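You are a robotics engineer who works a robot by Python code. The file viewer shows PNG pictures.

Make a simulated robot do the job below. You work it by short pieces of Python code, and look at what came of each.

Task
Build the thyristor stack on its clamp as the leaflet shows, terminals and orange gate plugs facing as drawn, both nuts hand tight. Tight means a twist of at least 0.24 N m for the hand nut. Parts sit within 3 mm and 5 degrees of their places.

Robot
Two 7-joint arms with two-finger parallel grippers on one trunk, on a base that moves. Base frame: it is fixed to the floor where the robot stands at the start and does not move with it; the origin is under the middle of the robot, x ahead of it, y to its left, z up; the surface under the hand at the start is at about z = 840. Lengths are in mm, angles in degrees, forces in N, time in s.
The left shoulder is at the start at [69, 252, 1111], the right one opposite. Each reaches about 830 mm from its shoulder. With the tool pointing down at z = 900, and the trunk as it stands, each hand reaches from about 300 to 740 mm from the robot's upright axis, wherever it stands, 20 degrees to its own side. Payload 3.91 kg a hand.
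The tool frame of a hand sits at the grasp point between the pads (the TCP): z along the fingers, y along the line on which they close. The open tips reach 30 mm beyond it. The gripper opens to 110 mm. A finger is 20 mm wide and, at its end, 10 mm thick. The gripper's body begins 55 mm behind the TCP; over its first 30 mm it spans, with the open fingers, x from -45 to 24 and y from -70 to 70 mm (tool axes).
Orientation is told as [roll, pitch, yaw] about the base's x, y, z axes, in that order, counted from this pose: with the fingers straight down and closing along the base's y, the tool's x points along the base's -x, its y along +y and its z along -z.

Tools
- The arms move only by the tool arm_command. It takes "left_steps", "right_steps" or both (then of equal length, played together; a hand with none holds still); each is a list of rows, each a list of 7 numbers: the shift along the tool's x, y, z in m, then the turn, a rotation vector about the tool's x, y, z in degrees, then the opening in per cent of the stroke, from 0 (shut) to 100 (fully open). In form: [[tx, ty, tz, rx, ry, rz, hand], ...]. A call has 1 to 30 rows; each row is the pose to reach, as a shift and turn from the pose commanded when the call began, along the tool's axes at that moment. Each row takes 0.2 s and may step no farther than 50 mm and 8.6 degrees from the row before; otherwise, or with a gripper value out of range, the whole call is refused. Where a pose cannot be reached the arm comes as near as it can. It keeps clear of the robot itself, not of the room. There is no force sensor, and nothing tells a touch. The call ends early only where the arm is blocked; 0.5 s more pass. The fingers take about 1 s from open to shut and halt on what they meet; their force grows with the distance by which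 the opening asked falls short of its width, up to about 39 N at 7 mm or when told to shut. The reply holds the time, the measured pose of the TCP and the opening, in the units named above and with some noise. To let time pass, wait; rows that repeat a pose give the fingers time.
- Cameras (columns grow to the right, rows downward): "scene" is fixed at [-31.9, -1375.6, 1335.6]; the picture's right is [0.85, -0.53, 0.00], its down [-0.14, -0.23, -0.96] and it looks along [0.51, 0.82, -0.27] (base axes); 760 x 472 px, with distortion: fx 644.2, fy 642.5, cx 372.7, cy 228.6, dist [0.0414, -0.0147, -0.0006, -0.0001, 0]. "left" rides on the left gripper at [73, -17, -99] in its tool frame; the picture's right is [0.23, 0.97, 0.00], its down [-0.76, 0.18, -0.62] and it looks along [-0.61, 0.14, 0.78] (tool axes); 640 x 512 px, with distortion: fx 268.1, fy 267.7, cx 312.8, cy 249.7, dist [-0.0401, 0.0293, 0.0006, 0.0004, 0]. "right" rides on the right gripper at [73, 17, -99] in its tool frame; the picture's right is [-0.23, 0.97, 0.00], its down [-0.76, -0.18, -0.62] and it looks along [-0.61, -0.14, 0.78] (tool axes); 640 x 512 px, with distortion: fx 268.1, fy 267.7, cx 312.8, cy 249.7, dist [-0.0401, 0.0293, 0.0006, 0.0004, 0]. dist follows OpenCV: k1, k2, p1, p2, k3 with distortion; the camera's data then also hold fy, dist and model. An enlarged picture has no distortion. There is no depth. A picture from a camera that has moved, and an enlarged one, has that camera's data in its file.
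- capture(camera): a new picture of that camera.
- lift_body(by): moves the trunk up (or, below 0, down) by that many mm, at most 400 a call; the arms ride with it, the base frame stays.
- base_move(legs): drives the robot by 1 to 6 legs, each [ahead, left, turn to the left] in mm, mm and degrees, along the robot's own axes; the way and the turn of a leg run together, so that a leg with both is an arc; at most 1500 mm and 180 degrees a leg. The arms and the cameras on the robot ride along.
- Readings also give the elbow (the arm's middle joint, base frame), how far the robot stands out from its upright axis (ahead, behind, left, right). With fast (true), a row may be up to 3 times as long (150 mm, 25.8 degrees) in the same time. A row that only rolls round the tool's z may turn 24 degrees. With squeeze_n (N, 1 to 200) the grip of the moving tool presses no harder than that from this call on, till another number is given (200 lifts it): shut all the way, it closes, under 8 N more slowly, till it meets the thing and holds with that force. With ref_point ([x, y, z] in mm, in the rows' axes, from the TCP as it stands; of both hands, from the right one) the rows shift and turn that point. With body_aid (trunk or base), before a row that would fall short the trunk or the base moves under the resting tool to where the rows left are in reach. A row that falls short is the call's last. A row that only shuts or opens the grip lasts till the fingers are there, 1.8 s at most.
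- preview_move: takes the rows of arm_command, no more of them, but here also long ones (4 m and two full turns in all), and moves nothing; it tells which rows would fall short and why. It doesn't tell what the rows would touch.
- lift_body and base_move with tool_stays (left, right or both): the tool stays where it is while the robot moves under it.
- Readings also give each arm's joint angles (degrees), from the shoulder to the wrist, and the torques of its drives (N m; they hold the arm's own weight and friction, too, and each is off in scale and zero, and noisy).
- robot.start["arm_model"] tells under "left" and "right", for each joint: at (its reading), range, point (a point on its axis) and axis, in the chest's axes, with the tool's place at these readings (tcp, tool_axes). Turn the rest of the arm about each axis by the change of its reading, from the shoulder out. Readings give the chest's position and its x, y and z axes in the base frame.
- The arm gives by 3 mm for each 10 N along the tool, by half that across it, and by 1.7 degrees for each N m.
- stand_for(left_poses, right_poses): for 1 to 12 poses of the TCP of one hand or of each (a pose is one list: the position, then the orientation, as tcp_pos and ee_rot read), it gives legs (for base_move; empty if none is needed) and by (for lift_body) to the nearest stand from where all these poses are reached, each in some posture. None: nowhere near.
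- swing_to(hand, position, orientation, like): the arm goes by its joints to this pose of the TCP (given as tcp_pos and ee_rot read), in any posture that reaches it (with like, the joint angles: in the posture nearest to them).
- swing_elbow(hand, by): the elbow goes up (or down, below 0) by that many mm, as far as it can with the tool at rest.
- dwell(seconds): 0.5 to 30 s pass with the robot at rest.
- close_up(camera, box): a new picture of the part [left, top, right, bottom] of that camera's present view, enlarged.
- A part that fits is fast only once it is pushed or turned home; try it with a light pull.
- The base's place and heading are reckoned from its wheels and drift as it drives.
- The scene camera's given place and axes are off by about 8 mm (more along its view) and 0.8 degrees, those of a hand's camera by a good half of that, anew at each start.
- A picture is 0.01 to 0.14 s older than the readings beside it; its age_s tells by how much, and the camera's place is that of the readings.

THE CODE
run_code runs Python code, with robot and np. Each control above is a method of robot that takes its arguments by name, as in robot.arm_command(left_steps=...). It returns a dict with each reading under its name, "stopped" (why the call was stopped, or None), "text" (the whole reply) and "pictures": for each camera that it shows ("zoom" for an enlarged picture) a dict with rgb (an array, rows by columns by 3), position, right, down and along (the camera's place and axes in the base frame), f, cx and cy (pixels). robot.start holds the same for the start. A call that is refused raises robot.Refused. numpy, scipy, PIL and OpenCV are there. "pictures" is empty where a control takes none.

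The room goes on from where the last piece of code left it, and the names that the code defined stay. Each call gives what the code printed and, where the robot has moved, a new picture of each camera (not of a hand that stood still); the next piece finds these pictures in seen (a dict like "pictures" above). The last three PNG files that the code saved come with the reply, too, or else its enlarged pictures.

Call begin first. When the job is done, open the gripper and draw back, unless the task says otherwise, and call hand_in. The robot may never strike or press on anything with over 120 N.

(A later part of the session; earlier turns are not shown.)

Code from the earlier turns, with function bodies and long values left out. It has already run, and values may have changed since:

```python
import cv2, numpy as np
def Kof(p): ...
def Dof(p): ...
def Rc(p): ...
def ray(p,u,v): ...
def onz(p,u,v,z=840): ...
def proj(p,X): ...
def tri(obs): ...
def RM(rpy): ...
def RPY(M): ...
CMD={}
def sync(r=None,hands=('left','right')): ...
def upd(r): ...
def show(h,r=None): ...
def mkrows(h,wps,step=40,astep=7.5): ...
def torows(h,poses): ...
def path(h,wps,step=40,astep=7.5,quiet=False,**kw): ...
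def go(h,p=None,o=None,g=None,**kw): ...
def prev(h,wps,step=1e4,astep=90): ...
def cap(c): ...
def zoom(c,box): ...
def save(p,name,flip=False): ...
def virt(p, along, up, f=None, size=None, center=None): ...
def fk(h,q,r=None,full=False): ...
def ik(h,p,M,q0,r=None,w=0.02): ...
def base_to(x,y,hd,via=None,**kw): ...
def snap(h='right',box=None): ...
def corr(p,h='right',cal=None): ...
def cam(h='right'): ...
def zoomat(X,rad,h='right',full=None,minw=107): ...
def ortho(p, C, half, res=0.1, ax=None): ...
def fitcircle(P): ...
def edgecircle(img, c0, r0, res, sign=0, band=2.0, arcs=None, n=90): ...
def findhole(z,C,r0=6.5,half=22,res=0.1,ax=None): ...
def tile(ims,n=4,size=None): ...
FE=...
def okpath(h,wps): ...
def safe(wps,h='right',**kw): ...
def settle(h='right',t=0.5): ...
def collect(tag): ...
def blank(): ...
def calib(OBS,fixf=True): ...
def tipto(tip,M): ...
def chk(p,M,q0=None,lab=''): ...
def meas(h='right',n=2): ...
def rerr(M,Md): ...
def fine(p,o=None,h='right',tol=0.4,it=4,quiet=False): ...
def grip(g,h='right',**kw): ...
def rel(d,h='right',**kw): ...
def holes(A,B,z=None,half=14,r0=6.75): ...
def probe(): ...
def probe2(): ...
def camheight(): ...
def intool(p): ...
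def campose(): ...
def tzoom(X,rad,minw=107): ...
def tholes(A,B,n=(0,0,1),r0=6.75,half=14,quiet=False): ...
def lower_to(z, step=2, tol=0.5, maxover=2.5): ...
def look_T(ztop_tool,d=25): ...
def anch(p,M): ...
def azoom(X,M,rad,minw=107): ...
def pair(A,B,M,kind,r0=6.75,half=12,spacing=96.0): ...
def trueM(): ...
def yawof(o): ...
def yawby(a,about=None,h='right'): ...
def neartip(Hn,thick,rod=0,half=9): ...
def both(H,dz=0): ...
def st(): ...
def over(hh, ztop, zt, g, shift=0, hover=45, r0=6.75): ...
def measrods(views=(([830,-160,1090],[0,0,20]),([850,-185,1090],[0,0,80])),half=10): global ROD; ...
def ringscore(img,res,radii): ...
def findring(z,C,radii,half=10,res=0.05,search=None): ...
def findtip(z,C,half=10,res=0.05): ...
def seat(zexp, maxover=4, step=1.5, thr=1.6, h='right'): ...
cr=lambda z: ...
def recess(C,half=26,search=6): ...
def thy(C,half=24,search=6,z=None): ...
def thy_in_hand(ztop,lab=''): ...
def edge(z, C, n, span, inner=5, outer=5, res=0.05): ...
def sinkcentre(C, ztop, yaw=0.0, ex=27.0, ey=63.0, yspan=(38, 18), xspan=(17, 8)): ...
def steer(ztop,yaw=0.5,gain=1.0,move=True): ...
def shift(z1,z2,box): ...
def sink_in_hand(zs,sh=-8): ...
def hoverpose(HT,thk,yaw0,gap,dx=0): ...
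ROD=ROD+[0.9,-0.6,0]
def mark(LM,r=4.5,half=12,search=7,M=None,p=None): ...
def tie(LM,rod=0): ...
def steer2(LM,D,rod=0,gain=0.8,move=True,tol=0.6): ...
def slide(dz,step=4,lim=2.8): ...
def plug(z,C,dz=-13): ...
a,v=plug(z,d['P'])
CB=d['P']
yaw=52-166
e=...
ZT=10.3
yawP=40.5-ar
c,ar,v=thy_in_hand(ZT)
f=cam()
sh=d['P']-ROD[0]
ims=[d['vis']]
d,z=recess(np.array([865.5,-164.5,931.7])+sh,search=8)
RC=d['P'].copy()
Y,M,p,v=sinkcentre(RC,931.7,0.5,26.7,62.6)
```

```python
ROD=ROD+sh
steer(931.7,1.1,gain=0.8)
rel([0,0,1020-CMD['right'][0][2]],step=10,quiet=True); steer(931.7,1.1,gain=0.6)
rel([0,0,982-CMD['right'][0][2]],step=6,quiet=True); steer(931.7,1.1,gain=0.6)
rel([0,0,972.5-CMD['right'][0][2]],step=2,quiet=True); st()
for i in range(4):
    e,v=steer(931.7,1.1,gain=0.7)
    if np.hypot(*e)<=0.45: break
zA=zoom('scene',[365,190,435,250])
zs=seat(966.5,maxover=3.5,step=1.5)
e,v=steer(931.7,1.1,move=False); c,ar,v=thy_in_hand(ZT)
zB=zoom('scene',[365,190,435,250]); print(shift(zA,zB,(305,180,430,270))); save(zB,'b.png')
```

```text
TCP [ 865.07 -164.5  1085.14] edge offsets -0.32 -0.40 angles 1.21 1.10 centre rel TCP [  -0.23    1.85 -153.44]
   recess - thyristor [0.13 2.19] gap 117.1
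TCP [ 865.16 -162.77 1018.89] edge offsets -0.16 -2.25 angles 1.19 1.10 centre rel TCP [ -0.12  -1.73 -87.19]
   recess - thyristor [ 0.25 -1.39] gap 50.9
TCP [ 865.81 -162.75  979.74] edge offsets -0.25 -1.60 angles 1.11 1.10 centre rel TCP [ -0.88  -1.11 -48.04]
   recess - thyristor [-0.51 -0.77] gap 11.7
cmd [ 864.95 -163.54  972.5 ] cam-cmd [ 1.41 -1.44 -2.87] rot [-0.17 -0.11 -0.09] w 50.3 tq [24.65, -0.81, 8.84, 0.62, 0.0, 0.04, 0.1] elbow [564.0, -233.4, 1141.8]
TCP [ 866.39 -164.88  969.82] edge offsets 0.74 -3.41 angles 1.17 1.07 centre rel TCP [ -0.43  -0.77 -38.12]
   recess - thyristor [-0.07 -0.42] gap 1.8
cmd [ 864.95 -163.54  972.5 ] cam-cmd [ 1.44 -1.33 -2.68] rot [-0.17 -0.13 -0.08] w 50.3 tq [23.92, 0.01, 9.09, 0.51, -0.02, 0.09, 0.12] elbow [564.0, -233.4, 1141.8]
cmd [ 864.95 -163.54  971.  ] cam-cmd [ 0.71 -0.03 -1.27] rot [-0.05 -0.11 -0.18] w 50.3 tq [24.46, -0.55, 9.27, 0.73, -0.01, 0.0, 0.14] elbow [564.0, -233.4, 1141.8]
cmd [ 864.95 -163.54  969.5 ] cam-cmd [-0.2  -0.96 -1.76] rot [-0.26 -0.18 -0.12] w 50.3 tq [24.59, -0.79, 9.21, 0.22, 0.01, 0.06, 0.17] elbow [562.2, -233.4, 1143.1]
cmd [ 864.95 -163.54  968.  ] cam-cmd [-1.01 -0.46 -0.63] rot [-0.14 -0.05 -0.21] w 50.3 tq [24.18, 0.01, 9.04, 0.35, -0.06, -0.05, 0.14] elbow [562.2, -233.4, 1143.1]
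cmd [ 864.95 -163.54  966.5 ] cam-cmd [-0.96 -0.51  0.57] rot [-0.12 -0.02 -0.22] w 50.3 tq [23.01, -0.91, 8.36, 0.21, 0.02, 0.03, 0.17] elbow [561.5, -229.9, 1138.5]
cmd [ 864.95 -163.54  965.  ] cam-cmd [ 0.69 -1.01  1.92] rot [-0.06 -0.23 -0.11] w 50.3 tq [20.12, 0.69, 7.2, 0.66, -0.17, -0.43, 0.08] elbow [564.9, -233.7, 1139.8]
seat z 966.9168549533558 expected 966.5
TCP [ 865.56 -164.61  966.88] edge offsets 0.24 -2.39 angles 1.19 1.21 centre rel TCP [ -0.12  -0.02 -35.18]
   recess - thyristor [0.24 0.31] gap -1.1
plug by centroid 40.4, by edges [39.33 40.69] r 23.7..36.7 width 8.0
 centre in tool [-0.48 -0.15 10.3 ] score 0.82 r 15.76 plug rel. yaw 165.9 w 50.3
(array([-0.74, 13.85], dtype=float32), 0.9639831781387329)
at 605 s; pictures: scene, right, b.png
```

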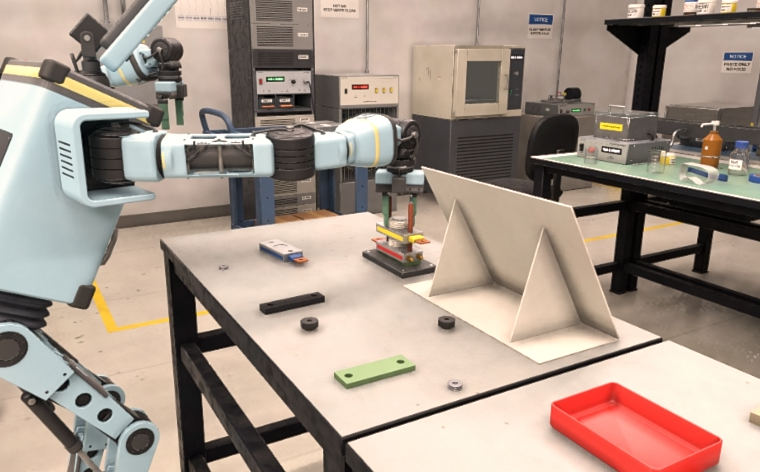

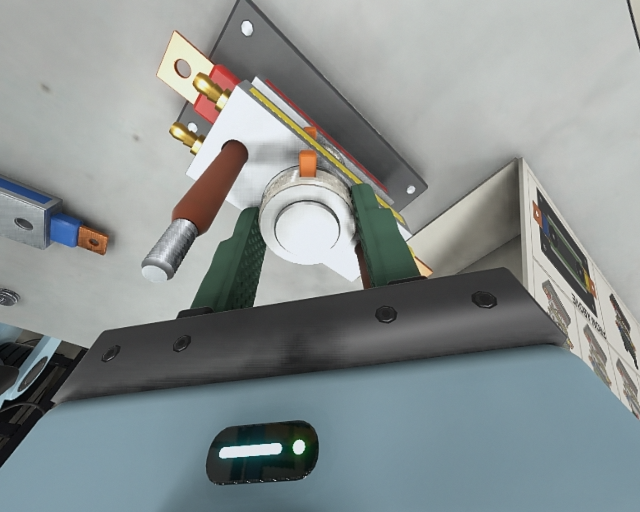

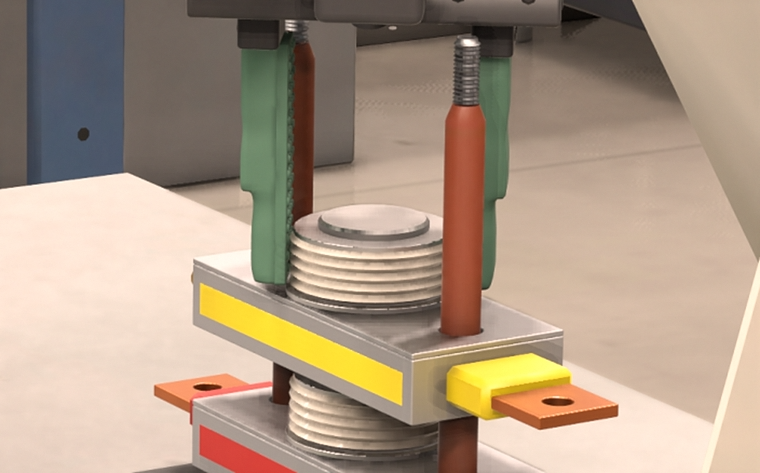

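```python
rel([0,0,2.5],quiet=True); grip(62)
rel([0,0,30],step=5,quiet=True); rel([0,0,85],step=15,quiet=True); grip(100)
d,z=thy([865.3,-164.3,956.3]); a,v=plug(z,d['P'])
f=cam(); t=np.array([findtip(zoomat(X,14,full=f),X,half=10)['P'] for X in ROD]); print(t,t.mean(0),yawof(t)); save(v,'a.png')
ROD=t.copy(); ROD[1]=ROD[0]+(t[1]-t[0])*96/np.linalg.norm(t[1]-t[0])
safe([([740,-60,1085],[0,0,-30]),([660,30,1000],[0,0,60]),([645,45,960],[0,0,97])]); settle()
hh,ims=holes(FE['B1']+[0,0,1.3],FE['B2']+[0,0,1.6],half=18)
```

```text
grip 68.5 [863.5, -166.0, 967.4]
grip 110.0 [863.8, -163.9, 1083.8]
top [ 864.1 -165.4  956.3] score 0.89
plug by centroid 40.3, by edges [40.4 40.4] r 24.6..36.5 width 7.9
[[ 864.35 -117.35 1020.2 ]
 [ 865.3  -212.9  1020.2 ]] [ 864.83 -165.12 1020.2 ] 90.5725801450661
PREVIEW: right hand would fall short: row 7, 8, 9 (row 7: joint 3, 7 at its end (1 is at the shoulder); short by 28.0 mm and 183.0 degrees; another posture of the arm reaches the last pose; with body_aid the robot looks for a place from which the rows are in reach)
Traceback (most recent call last):
  File "code96", line 7, in <module>
    safe([([740,-60,1085],[0,0,-30]),([660,30,1000],[0,0,60]),([645,45,960],[0,0,97])]); settle()
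    ~~~~^^^^^^^^^^^^^^^^^^^^^^^^^^^^^^^^^^^^^^^^^^^^^^^^^^^^^^^^^^^^^^^^^^^^^^^^^^^^^^^
  File "code37", line 8, in safe
    if not okpath(h,wps): raise RuntimeError('not reachable')
                          ^^^^^^^^^^^^^^^^^^^^^^^^^^^^^^^^^^^
RuntimeError: not reachable
at 611 s; pictures: scene, right, a.png
```

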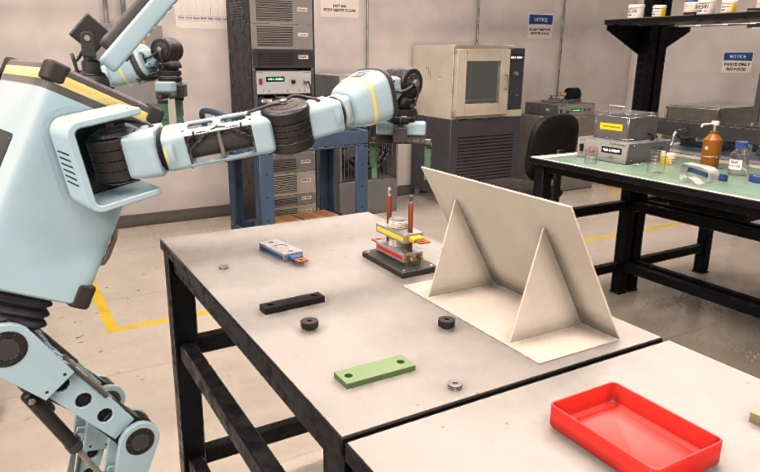

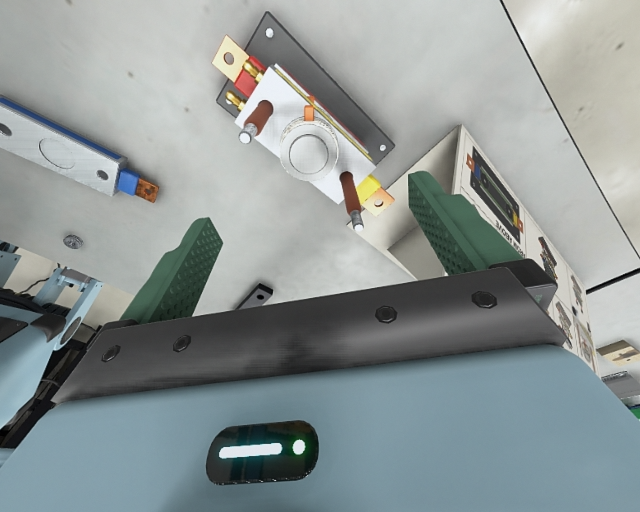

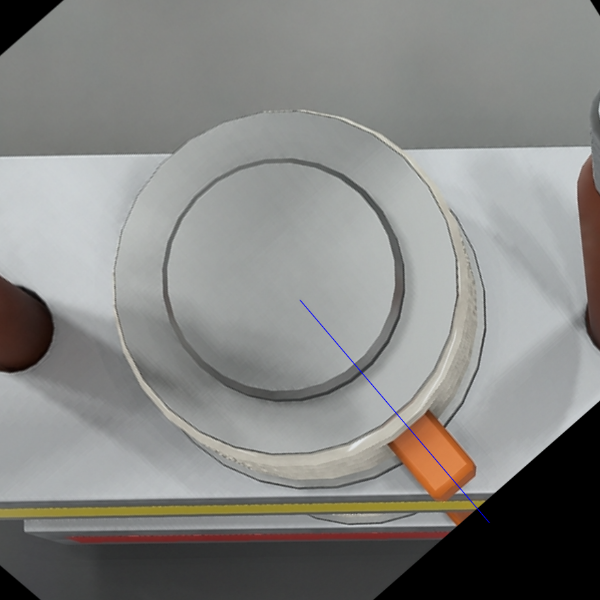

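```python
safe([([740,-60,1085],[0,0,-30])],quiet=True)
safe([([660,30,1000],[0,0,60]),([645,45,960],[0,0,97])]); settle()
hh,ims=holes(FE['B1']+[0,0,1.3],FE['B2']+[0,0,1.6],half=18)
hh,ims=over(hh,860,874,75,shift=20)
rel([0,0,874-CMD['right'][0][2]],step=8,quiet=True); st()
grip(0); p=st(); ZS=p[2]-860.1
o,ims,_=tholes([68,0,ZS],[-28,0,ZS])
rel([0,0,8],step=3,quiet=True); settle(); o,ims,_=tholes([68,0,ZS],[-28,0,ZS]); save(tile(ims),'a.png')
```

```text
right pos [644.9, 45.9, 960.9] rot [0.3, 0.2, 96.9] w 110.0 q [112.3, 44.9, -82.5, 112.3, 89.0, -95.5, -18.3] stop None t 618.1
   err [-0.1  0.9  0.9] [-0.23  0.27 -0.1 ]
  hole [649.02  -2.66 860.03] r 6.85 sd 0.03 fr 0.96 sc 163
  hole [634.96  91.99 860.03] r 6.76 sd 0.07 fr 1.00 sc 109
  hole [648.35  -3.43 860.03] r 6.85 sd 0.05 fr 1.00 sc 160
  hole [634.27  90.77 860.03] r 6.75 sd 0.09 fr 1.00 sc 98
off [0.35 0.09 2.89] yaw 98.49675648102897 centre [638.36  63.45 860.03]
cmd [638.71  63.54 874.  ] cam-cmd [ 0.35 -0.41 -2.22] rot [-0.22  0.29 -0.27] w 83.1 tq [18.53, 0.06, 10.76, 1.32, -0.03, 0.0, 0.12] elbow [559.7, -235.1, 1081.1]
grip 53.8 [638.9, 62.4, 873.3]
cmd [638.71  63.54 874.  ] cam-cmd [-0.   -0.41 -2.12] rot [-0.22  0.31 -0.25] w 53.8 tq [18.5, 0.2, 10.15, 0.6, 0.19, -0.31, 0.06] elbow [559.7, -235.1, 1081.1]
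  hole(tool) [66.81 -0.18 11.78] r 6.814 sd 0.05 fr 0.99 sc 195
  hole(tool) [-28.09  -0.18  11.78] r 6.720 sd 0.07 fr 0.94 sc 107
  spacing 94.90
  hole(tool) [66.81 -0.21 11.78] r 6.815 sd 0.04 fr 0.97 sc 173
  hole(tool) [-28.06  -0.16  11.78] r 6.709 sd 0.07 fr 1.00 sc 104
  spacing 94.86
at 626 s; pictures: scene, right, a.png
```

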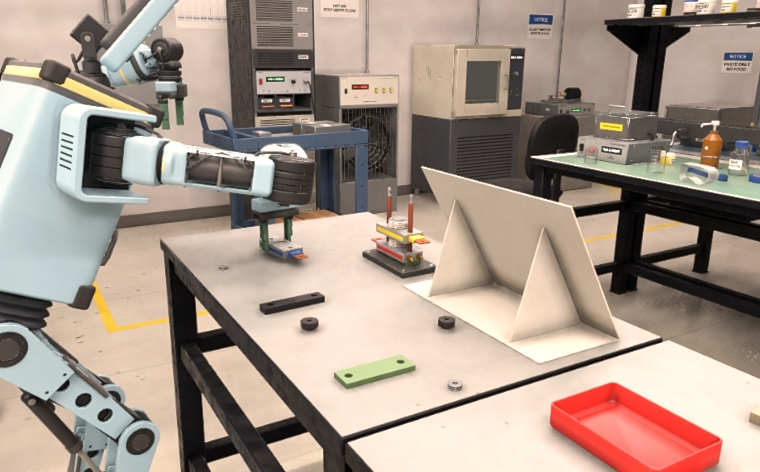

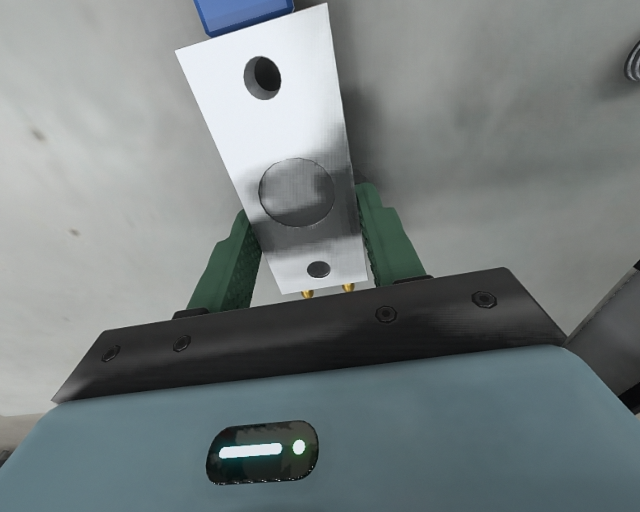

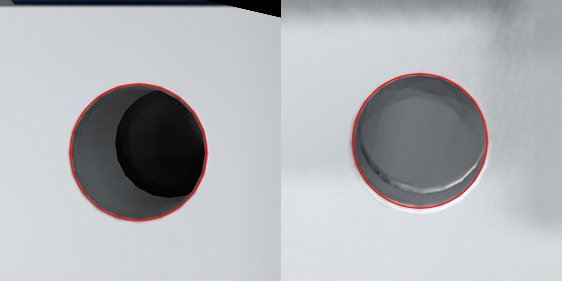

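```python
HT=np.array([[66.75,-0.3,12.7],[-29.25,-0.3,12.7]]); THK=20.3
safe([(CMD['right'][0]*[1,1,0]+[0,0,960],None),([660,20,1000],[0,0,10])],step=14,astep=5,quiet=True)
safe([([700,-60,1068],[0,0,-89.5])],step=14,astep=5,quiet=True)
p,M=hoverpose(HT,THK,-90,13); safe([(p,M)],step=15)
rel([0,0,-8],step=3,quiet=True)
def aim(rod=0,gain=0.85,n=4,tol=0.6):
    for i in range(n):
        settle(); H=trueM()@HT[rod]; e,v=neartip(H,THK,rod)
        if np.hypot(*e[:2])<tol or np.hypot(*e[:2])>4.5 or i==n-1: break
        rel([e[0]*gain,e[1]*gain,0],quiet=True)
    return e,v
e,v=aim(n=1); save(v,'a.png'); save(zoom('scene',[365,160,445,220]),'b.png')
```

```text
right pos [867.0, -185.0, 1067.0] rot [0.0, 0.0, -89.7] w 53.8 q [125.9, 38.3, -83.4, 38.3, 84.8, -103.5, 101.0] stop None t 639.0
   err [ 1.68 -0.91  0.8 ] [ 0.    0.   -0.27]
TCP [ 864.83 -184.54 1058.98] tip-hole [ -0.76   0.64 -26.09] pred [  0.34   0.44 -26.09] gap under part 5.8 score 0.9
at 641 s; pictures: scene, right, a.png, b.png
```

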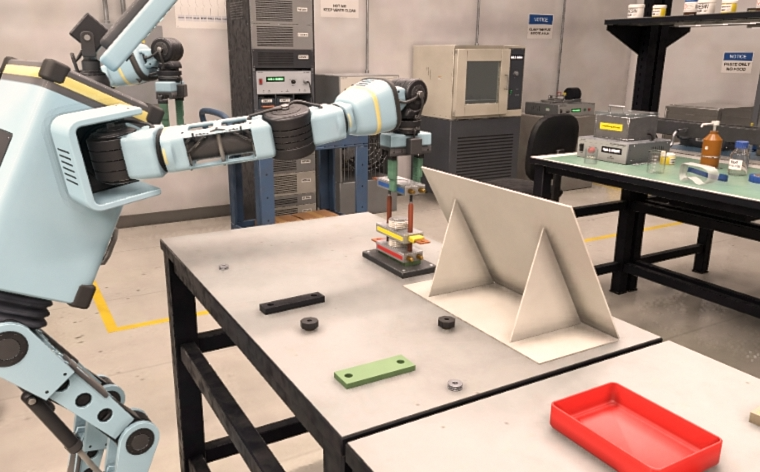

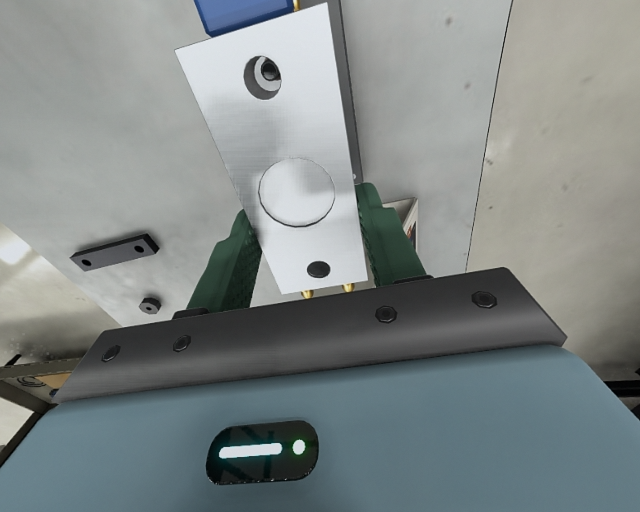

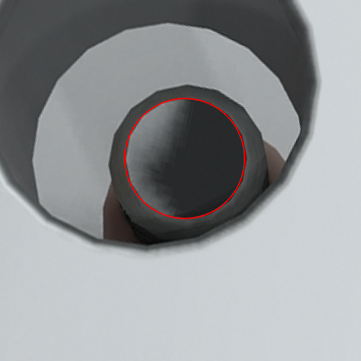

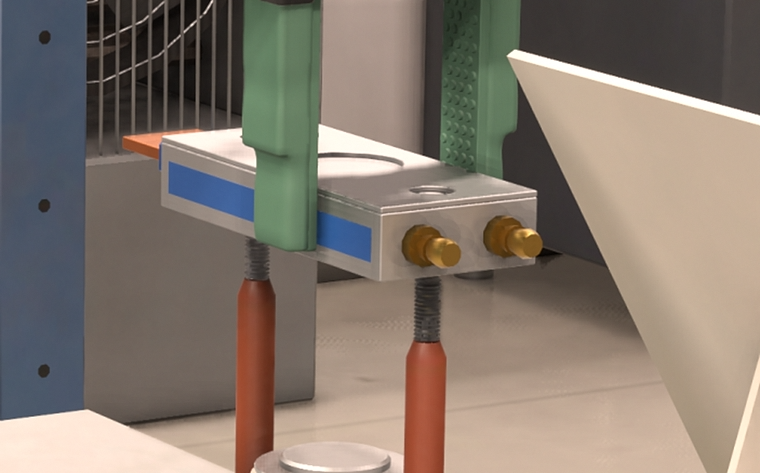

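```python
rel([-0.5,0.4,0],quiet=True)
slide(-10,2); slide(-12,3)
T,H2,ims=both(np.array([CMD['right'][1]@h for h in HT])); e=(T-H2).mean(0); assert np.hypot(*e[:2])<3
rel([e[0]*0.8,e[1]*0.8,-3],quiet=True)
slide(-15,3); slide(995-CMD['right'][0][2],4)
zs=seat(989.5)
zA=zoom('scene',[360,185,440,275]); save(zA,'b.png')
```

```text
cmd [ 864.82 -183.69 1048.2 ] cam-cmd [ 1.16 -0.37 -1.35] rot [ 0.03  0.01 -0.28] w 53.8 tq [25.96, -1.2, 8.45, 0.47, 0.15, 0.11, 0.16] elbow [565.8, -224.7, 1175.8]
cmd [ 864.82 -183.69 1036.2 ] cam-cmd [-0.76 -1.11 -0.37] rot [ 0.06  0.04 -0.33] w 53.8 tq [25.55, -1.47, 9.1, 0.69, 0.15, 0.12, 0.13] elbow [562.1, -228.0, 1171.8]
  tip [ -0.86  67.11 -15.43] [  0.19 -28.89 -15.43] s 0.997 [(1.0, 0.0, 0.0), (1.0, 0.0, 0.0)]
TCP [ 864.08 -184.71 1035.93] tip-hole [-0.07  0.36 -2.75] [ 0.28  0.36 -2.72] dyaw 0.21 w 53.8
cmd [ 864.9 -183.4 1018.2] cam-cmd [-0.07 -0.31 -1.47] rot [ 0.07  0.07 -0.23] w 53.8 tq [25.19, -0.99, 9.27, 0.37, 0.2, 0.04, 0.12] elbow [561.4, -234.1, 1165.5]
cmd [ 864.9 -183.4  995. ] cam-cmd [-0.74 -1.   -0.55] rot [-0.05 -0.04 -0.28] w 53.8 tq [25.67, -1.15, 8.88, 0.83, 0.1, 0.06, 0.14] elbow [560.5, -233.9, 1152.9]
cmd [ 864.9 -183.4  995. ] cam-cmd [-0.73 -1.   -0.46] rot [-0.05 -0.05 -0.28] w 53.8 tq [25.18, -1.05, 9.48, 0.38, 0.13, 0.1, 0.04] elbow [560.5, -233.9, 1152.9]
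cmd [ 864.9 -183.4  993.5] cam-cmd [ 0.19 -2.15 -1.06] rot [-0.02  0.09 -0.24] w 53.8 tq [25.55, -0.09, 8.63, 0.71, 0.06, 0.1, 0.09] elbow [561.9, -235.5, 1151.7]
cmd [ 864.9 -183.4  992. ] cam-cmd [-0.26 -0.81 -1.52] rot [ 0.01  0.   -0.23] w 53.8 tq [25.46, -1.46, 9.34, 0.4, 0.19, 0.0, 0.15] elbow [562.2, -236.1, 1149.4]
cmd [ 864.9 -183.4  990.5] cam-cmd [-0.08  0.45 -1.06] rot [ 0.21  0.04 -0.28] w 53.8 tq [23.61, -0.26, 8.81, 0.86, 0.08, 0.12, 0.1] elbow [563.1, -235.4, 1152.8]
cmd [ 864.9 -183.4  989. ] cam-cmd [-0.7   0.95 -0.38] rot [ 0.33 -0.16 -0.25] w 53.8 tq [20.54, -0.42, 7.1, 0.24, 0.06, -0.8, 0.08] elbow [559.6, -237.6, 1149.9]
cmd [ 864.9 -183.4  987.5] cam-cmd [-0.26 -0.81  1.37] rot [ 0.24 -0.08 -0.27] w 53.8 tq [19.76, -0.57, 6.5, 0.68, 0.18, -0.21, 0.13] elbow [564.3, -235.5, 1153.2]
cmd [ 864.9 -183.4  986. ] cam-cmd [-0.35 -0.84  2.8 ] rot [ 0.28 -0.12 -0.23] w 53.8 tq [17.62, -1.32, 5.7, 0.72, 0.2, -0.2, 0.21] elbow [563.4, -234.9, 1151.1]
seat z 988.8026534745549 expected 989.5
at 656 s; pictures: scene, right, b.png
```

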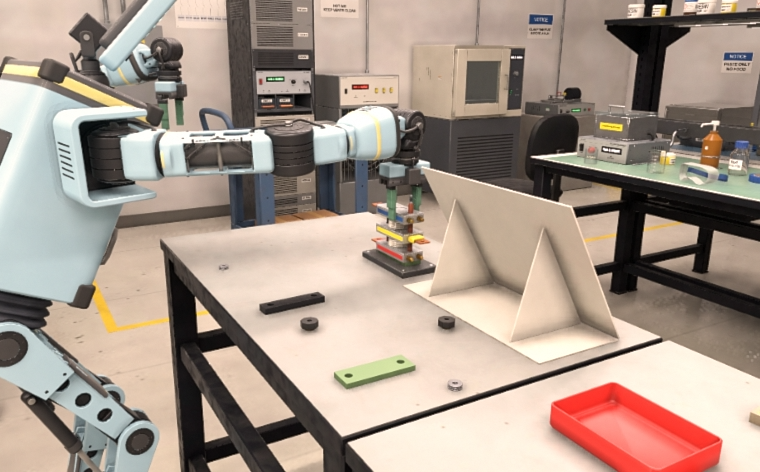

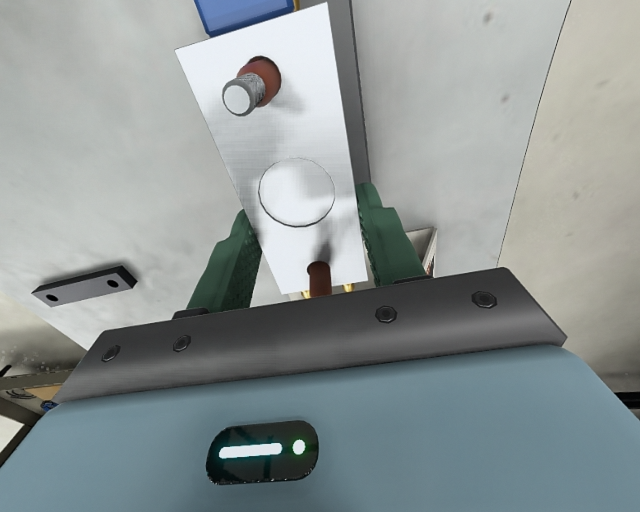

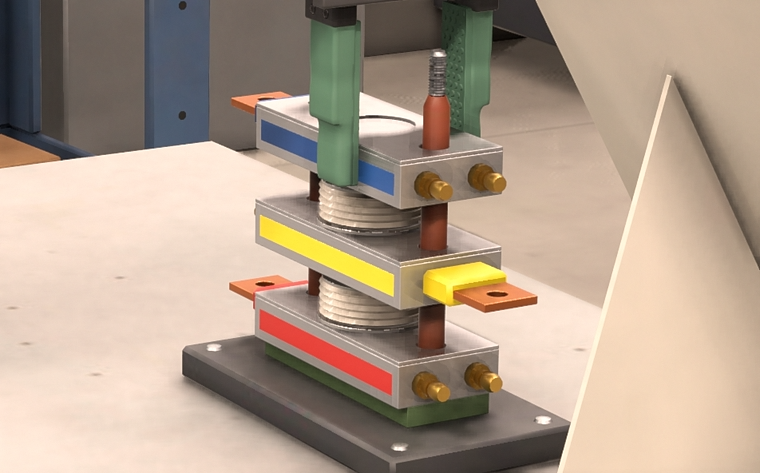

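```python
rel([0,0,3.5],quiet=True); grip(66)
rel([0,0,30],step=5,quiet=True); rel([0,0,62],step=15,quiet=True); grip(100)
zB=zoom('scene',[360,185,440,275]); print('blue shift px',shift(zA,zB,(365,150,510,210))); save(zB,'b.png')
safe([([720,-110,1080],[0,0,-30]),([690,-90,1000],[0,0,5])],quiet=True)
base_to(0,-375,11.6,via=[(10,145,11.6)]); show('right')
```

```text
grip 73.1 [863.1, -184.7, 990.3]
grip 110.1 [864.5, -182.8, 1081.5]
blue shift px (array([ 0.36, -0.75], dtype=float32), 0.9334273934364319)
base [2.5, -384.0, 12.1] None chest [47.5, -372.0, 1150.0]
right pos [546.1, -611.6, 999.5] rot [0.0, 0.1, 5.5] w 110.1 q [117.0, 61.9, -82.1, 106.6, 92.6, -98.0, 51.4] stop None t 670.9
at 671 s; pictures: scene, right, left, b.png
```

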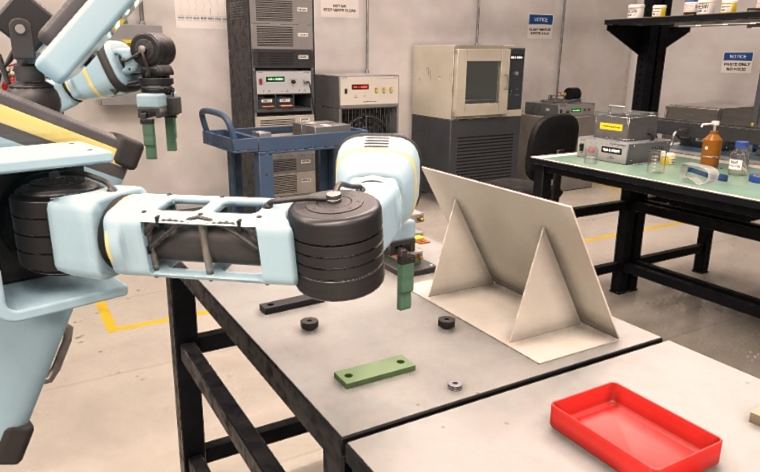

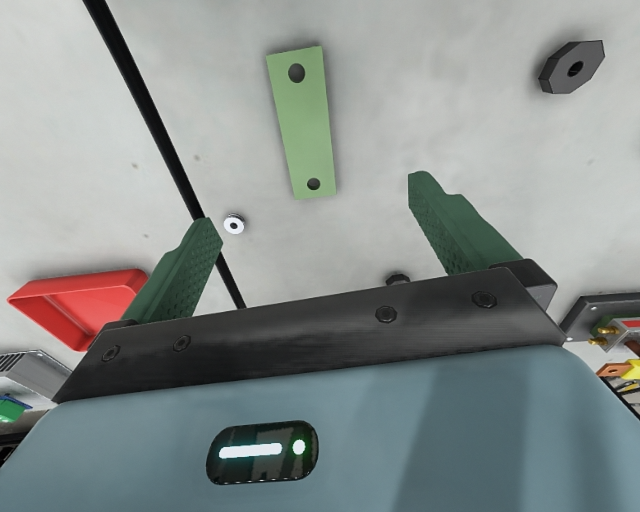

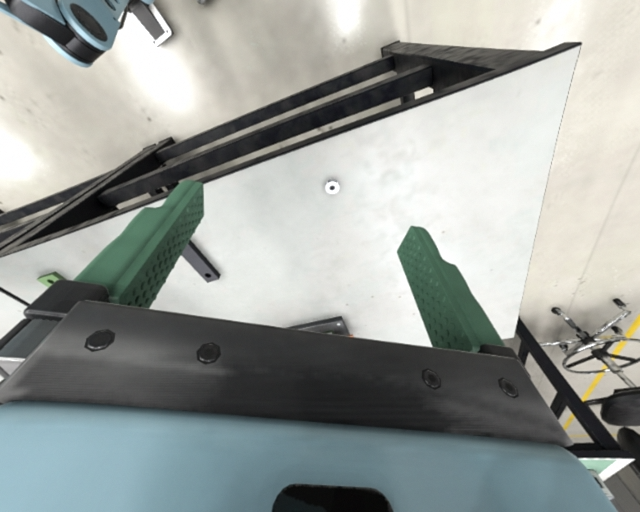

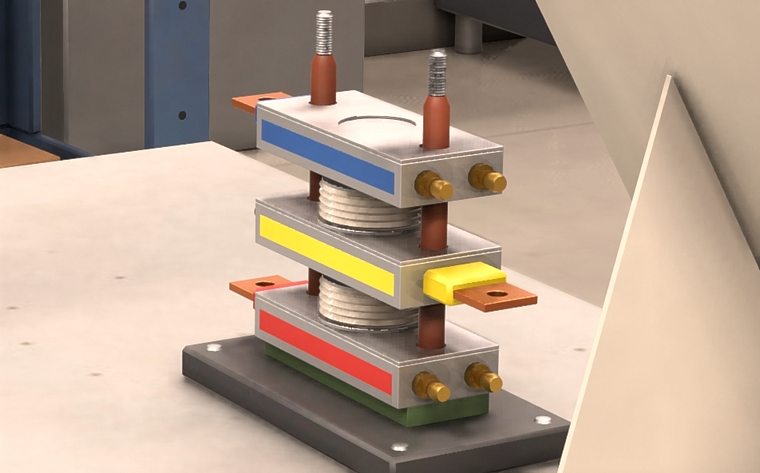

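```python
f=cam(); hh,ims=holes(onz(f,297,73,847.6),onz(f,314,184,847.6))
hh,ims=over(hh,847.6,871,64,shift=10)
FE['G1'],FE['G2']=hh
rel([0,0,874-CMD['right'][0][2]],step=8,quiet=True)
hp=None
for i in range(7):
    h=camheight()
    if h<122.95 or (hp is not None and hp-h<0.15 and h<123.6): break
    hp=h; rel([0,0,-min(2,max(0.8,h-122.65+0.2))],quiet=True)
grip(0); o,ims,_=tholes([58,0,22],[-38,0,22])
rel([0,0,8],step=2,quiet=True); r=settle(t=1); print(r['right_grip_width']); o,ims,_=tholes([58,0,22],[-38,0,22]); blank()
```

```text
hole [ 489.65 -613.98  847.6 ] r 6.70 sd 0.06 fr 1.00 sc 67
  hole [ 585.39 -612.86  847.6 ] r 6.70 sd 0.04 fr 0.94 sc 82
  hole [ 488.79 -613.25  847.6 ] r 6.65 sd 0.05 fr 0.89 sc 57
  hole [ 584.06 -612.03  847.6 ] r 6.64 sd 0.05 fr 0.97 sc 95
off [ 0.97 -0.4  -2.  ] yaw 0.7341278919700756 centre [ 546.42 -612.51  847.6 ]
cmd z 874.0 meas z 875.1 campos z 974.2  height over plate top 127.31  (h+847.5-cmd 100.81) [15.85, 1.54, 11.14, 0.93, 0.01, 0.0, 0.13]
cmd z 872.0 meas z 873.5 campos z 972.7  height over plate top 126.32  (h+847.5-cmd 101.82) [15.99, 1.2, 10.66, 1.15, 0.0, 0.0, 0.15]
cmd z 870.0 meas z 870.6 campos z 970.8  height over plate top 124.23  (h+847.5-cmd 101.73) [15.99, 1.38, 10.87, 1.4, 0.0, -0.03, 0.18]
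cmd z 868.2 meas z 869.3 campos z 970.0  height over plate top 122.57  (h+847.5-cmd 101.85) [16.12, 1.74, 10.87, 1.32, 0.09, 0.01, 0.12]
grip 43.3 [547.9, -611.6, 869.3]
  hole(tool) [58.75 -0.73 22.  ] r 6.690 sd 0.05 fr 0.90 sc 49
  hole(tool) [-37.04  -0.18  22.  ] r 6.683 sd 0.05 fr 1.00 sc 87
  spacing 95.79
43.3
  hole(tool) [58.74 -0.73 22.  ] r 6.698 sd 0.05 fr 0.90 sc 49
  hole(tool) [-37.05  -0.18  22.  ] r 6.679 sd 0.05 fr 0.98 sc 99
  spacing 95.80
at 681 s; pictures: scene, right, z.png
```

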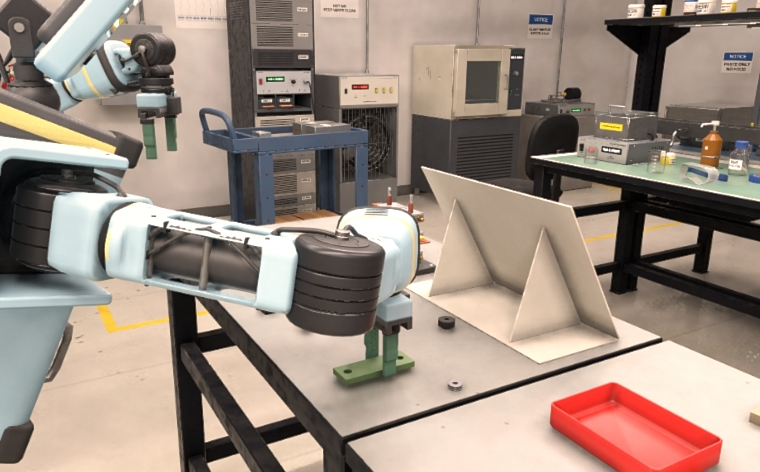

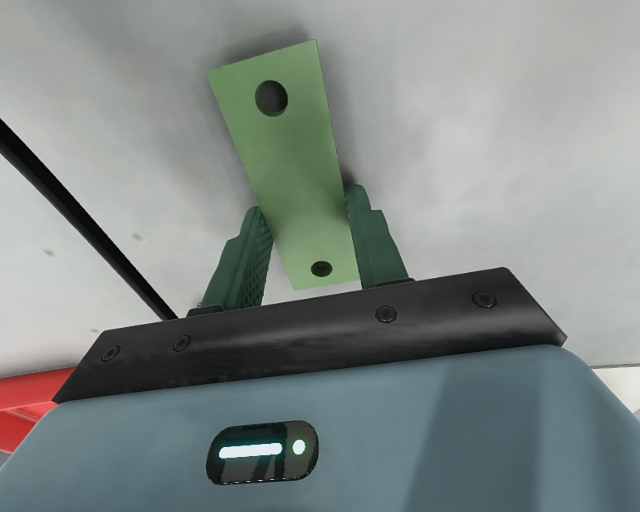

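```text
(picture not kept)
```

```python
HT=np.array([[58.72,-0.75,22.25],[-37.28,-0.2,22.25]]); THK=8
rel([0,0,45],step=8,quiet=True)
base_to(150,147,12,via=[(20,147,12)])
def hoverpose(HT,thk,yaw0,gap,dx=0):
    M=RM([0,0,yaw0]); hw=np.array([M@h for h in HT]); d=(yawof(ROD)-yawof(hw)+90)%180-90
    M=RM([0,0,yaw0+d]); hw=np.array([M@h for h in HT])
    return ROD.mean(0)-hw.mean(0)+[dx,0,thk+gap],M
def refind(half=14):
    global ROD
    settle(); f=cam(); ds=[findtip(zoomat(X,16,full=f),X,half=half) for X in ROD]
    for d in ds: print('tip',d['P'],'%.2f'%d['score'])
    ok=[d['score']>0.75 for d in ds]
    if all(ok):
        t=np.array([d['P'] for d in ds]); u=(t[1]-t[0]); print('spacing %.2f yaw %.2f'%(np.linalg.norm(u),yawof(t))); u/=np.linalg.norm(u); ROD=np.array([t[0],t[0]+96*u])
    elif any(ok):
        k=ok.index(True); ROD=ROD+(ds[k]['P']-ROD[k])
    else: raise RuntimeError('no tips')
    return tile([d['vis'] for d in ds])
safe([([700,-100,1000],[0,0,-89])],step=14,astep=5,quiet=True)
p,M=hoverpose(HT,THK,-90,14,-70); safe([([740,-150,p[2]],M),(p,M)],step=14)
v=refind(); o,ims,_=tholes(HT[0],HT[1]); save(v,'a.png')
```

```text
base [148.1, 146.7, 12.7] None chest [190.0, 156.8, 1150.7]
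right pos [796.4, -176.6, 1066.3] rot [-0.1, -0.1, -89.8] w 43.3 q [119.6, 56.3, -75.3, 72.7, 86.5, -107.5, 118.7] stop None t 696.6
   err [ 1.05 -0.53  1.85] [-0.1   0.1  -0.04]
tip [ 861.3  -111.55 1020.2 ] 0.97
tip [ 862.96 -207.55 1020.2 ] 0.96
spacing 96.01 yaw 90.99
  hole(tool) [53.62 -6.1  22.25] r 6.719 sd 0.41 fr 1.00 sc 10
  hole(tool) [-37.2   -0.23  22.25] r 6.860 sd 0.13 fr 1.00 sc 74
  spacing 91.01
at 697 s; pictures: scene, right, left, a.png
```

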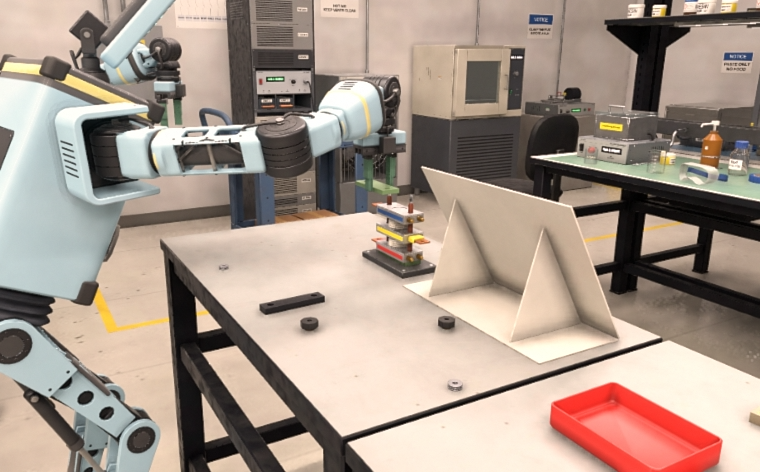

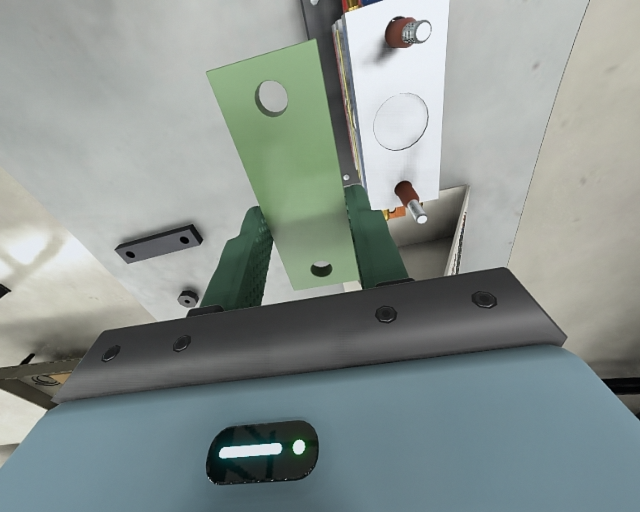

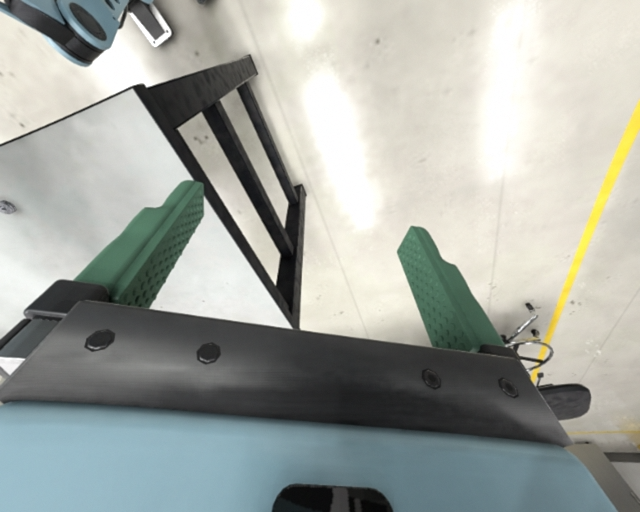

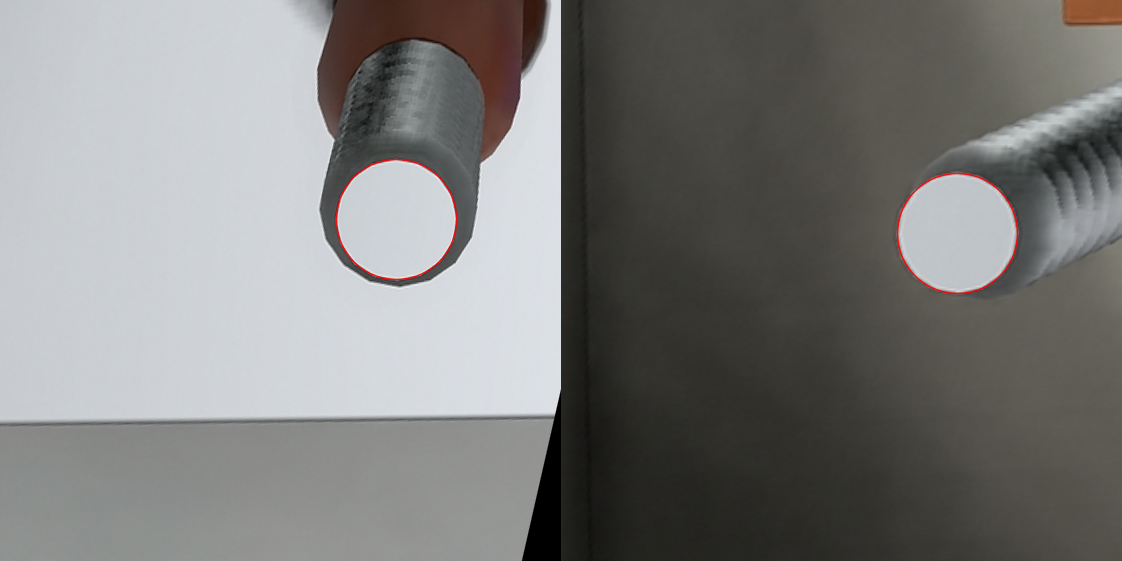

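```python
p,M=hoverpose(HT,THK,-90,13); go('right',p,M,step=14,quiet=True); rel([0,0,-8],step=3,quiet=True)
e,v=aim(); assert np.hypot(*e[:2])<1.3
slide(-7,2); slide(-7,2)
T,H2,ims=both(np.array([CMD['right'][1]@h for h in HT])); e=(T-H2).mean(0); assert np.hypot(*e[:2])<3
rel([e[0]*0.8,e[1]*0.8,-3],quiet=True)
slide(-14,2.5); slide(1012-CMD['right'][0][2],3)
zs=seat(1007)
zA=zoom('scene',[365,170,435,235]); save(zA,'b.png')
```

```text
TCP [ 862.32 -171.09 1053.14] tip-hole [  0.29   1.3  -10.65] pred [  0.44   0.85 -10.65] gap under part 2.6 score 0.9
TCP [ 863.42 -169.63 1054.18] tip-hole [ -0.32   0.3  -11.66] pred [ -0.67  -0.6  -11.66] gap under part 3.7 score 1.0
cmd [ 862.98 -169.15 1048.45] cam-cmd [ 0.71  0.27 -0.5 ] rot [-0.09  0.17  0.01] w 43.3 tq [23.12, -1.3, 7.5, 1.34, 0.02, 0.03, 0.12] elbow [568.9, -222.6, 1171.6]
cmd [ 862.98 -169.15 1041.45] cam-cmd [ 0.52 -1.23 -0.34] rot [-0.14  0.15  0.07] w 43.3 tq [22.34, -1.12, 8.24, 0.89, 0.06, 0.0, 0.13] elbow [566.7, -221.2, 1168.1]
  tip [ -2.24  59.16 -21.29] [ -0.53 -36.82 -21.29] s 1.003 [(0.9, 0.0, 0.0), (1.0, 0.0, 0.0)]
TCP [ 863.49 -170.38 1041.11] tip-hole [-0.77  0.48  1.02] [-0.75  0.48  0.92] dyaw 0.01 w 43.3
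cmd [ 862.37 -168.77 1024.45] cam-cmd [ 0.56 -1.58 -1.22] rot [-0.07  0.13 -0.  ] w 43.3 tq [23.28, -0.65, 8.31, 1.07, 0.01, 0.03, 0.17] elbow [568.0, -227.8, 1161.5]
cmd [ 862.37 -168.77 1012.  ] cam-cmd [ 1.32 -1.08 -0.32] rot [-0.06  0.05  0.09] w 43.3 tq [22.52, -1.04, 8.38, 0.95, 0.13, 0.0, 0.16] elbow [563.9, -230.7, 1156.2]
cmd [ 862.37 -168.77 1012.  ] cam-cmd [ 1.3  -1.07 -0.32] rot [-0.05  0.06  0.08] w 43.3 tq [22.56, -0.91, 8.28, 0.79, 0.03, 0.08, 0.17] elbow [563.9, -230.7, 1156.2]
cmd [ 862.37 -168.77 1010.5 ] cam-cmd [ 1.03 -1.16  0.79] rot [-0.06  0.04  0.01] w 43.3 tq [22.86, -0.98, 8.46, 1.07, 0.1, 0.01, 0.1] elbow [563.0, -230.5, 1156.9]
cmd [ 862.37 -168.77 1009.  ] cam-cmd [ 1.14 -1.17  1.88] rot [-0.06  0.04  0.01] w 43.3 tq [22.98, -0.78, 8.44, 1.11, 0.03, 0.04, 0.17] elbow [563.0, -230.5, 1156.9]
cmd [ 862.37 -168.77 1007.5 ] cam-cmd [-0.2  -1.    1.66] rot [-0.12  0.01  0.1 ] w 43.3 tq [20.52, -0.62, 7.42, 0.87, 0.05, -0.01, 0.15] elbow [563.0, -230.5, 1156.9]
cmd [ 862.37 -168.77 1006.  ] cam-cmd [ 1.13 -2.69  3.17] rot [-0.02 -0.19 -0.  ] w 43.3 tq [18.58, -0.34, 7.11, 0.86, -0.03, -0.36, 0.07] elbow [562.2, -233.5, 1158.0]
cmd [ 862.37 -168.77 1004.5 ] cam-cmd [ 1.04 -2.5   4.64] rot [-0.08 -0.22 -0.02] w 43.3 tq [17.09, -0.82, 5.77, 0.5, 0.12, -0.1, 0.21] elbow [562.1, -232.3, 1156.6]
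seat z 1009.1408162816098 expected 1007
at 715 s; pictures: scene, right, b.png
```

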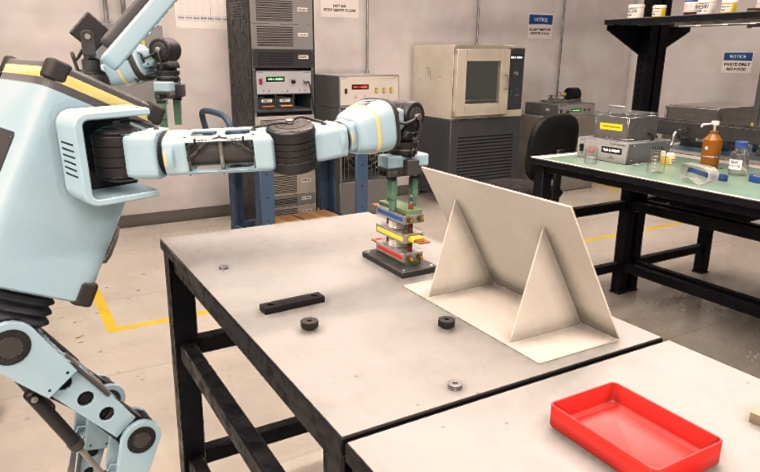

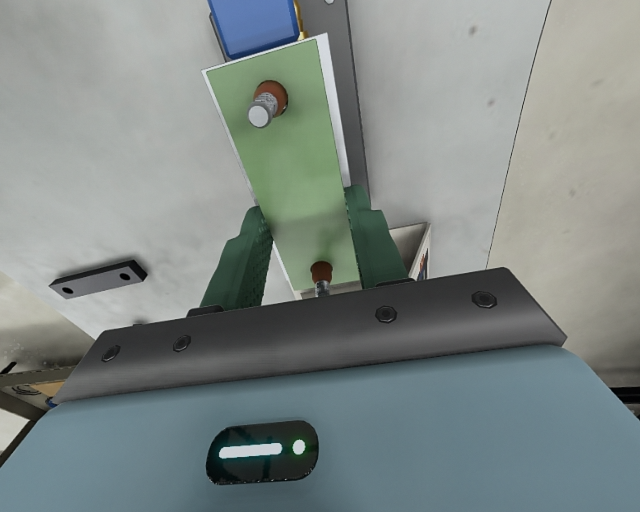

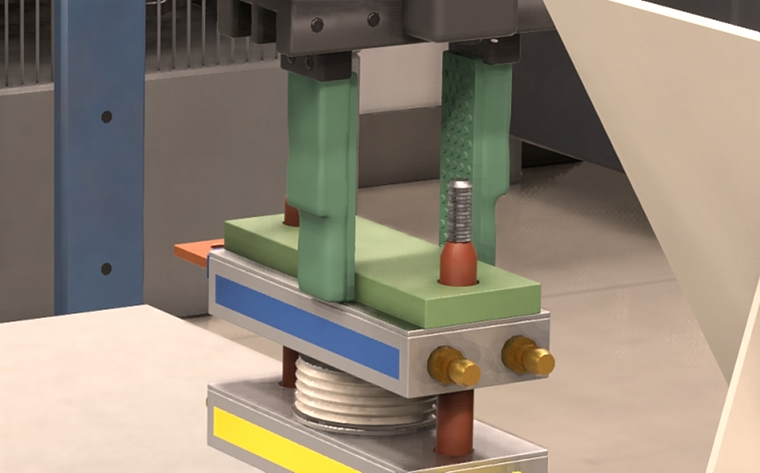

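```python
rel([0,0,5],quiet=True); st(); grip(55)
rel([0,0,15],step=4,quiet=True); rel([0,0,55],step=15,quiet=True); grip(100)
zB=zoom('scene',[365,170,435,235]); print('green shift px',shift(zA,zB,(380,270,545,330))); save(zB,'b.png')
safe([([720,-110,1080],[0,0,-30]),([690,-90,1000],[0,0,5])],quiet=True)
base_to(0,-50,12,via=[(10,145,12)]); show('right')
```

```text
cmd [ 862.37 -168.77 1009.5 ] cam-cmd [ 0.82 -2.77 -0.27] rot [-0.12 -0.07  0.01] w 43.3 tq [21.32, 0.28, 8.35, 0.28, -0.26, -0.22, 0.15] elbow [562.5, -233.9, 1155.1]
grip 60.1 [861.9, -171.1, 1010.1]
grip 110.2 [863.1, -171.7, 1080.4]
green shift px (array([-0.18, -0.46], dtype=float32), 0.8897436261177063)
base [7.0, -50.2, 13.3] None chest [48.7, -34.2, 1155.9]
right pos [550.7, -279.9, 1003.2] rot [0.1, 0.2, 5.1] w 110.2 q [111.4, 63.6, -76.4, 106.7, 91.0, -99.9, 51.0] stop None t 727.5
at 728 s; pictures: scene, right, left, b.png
```

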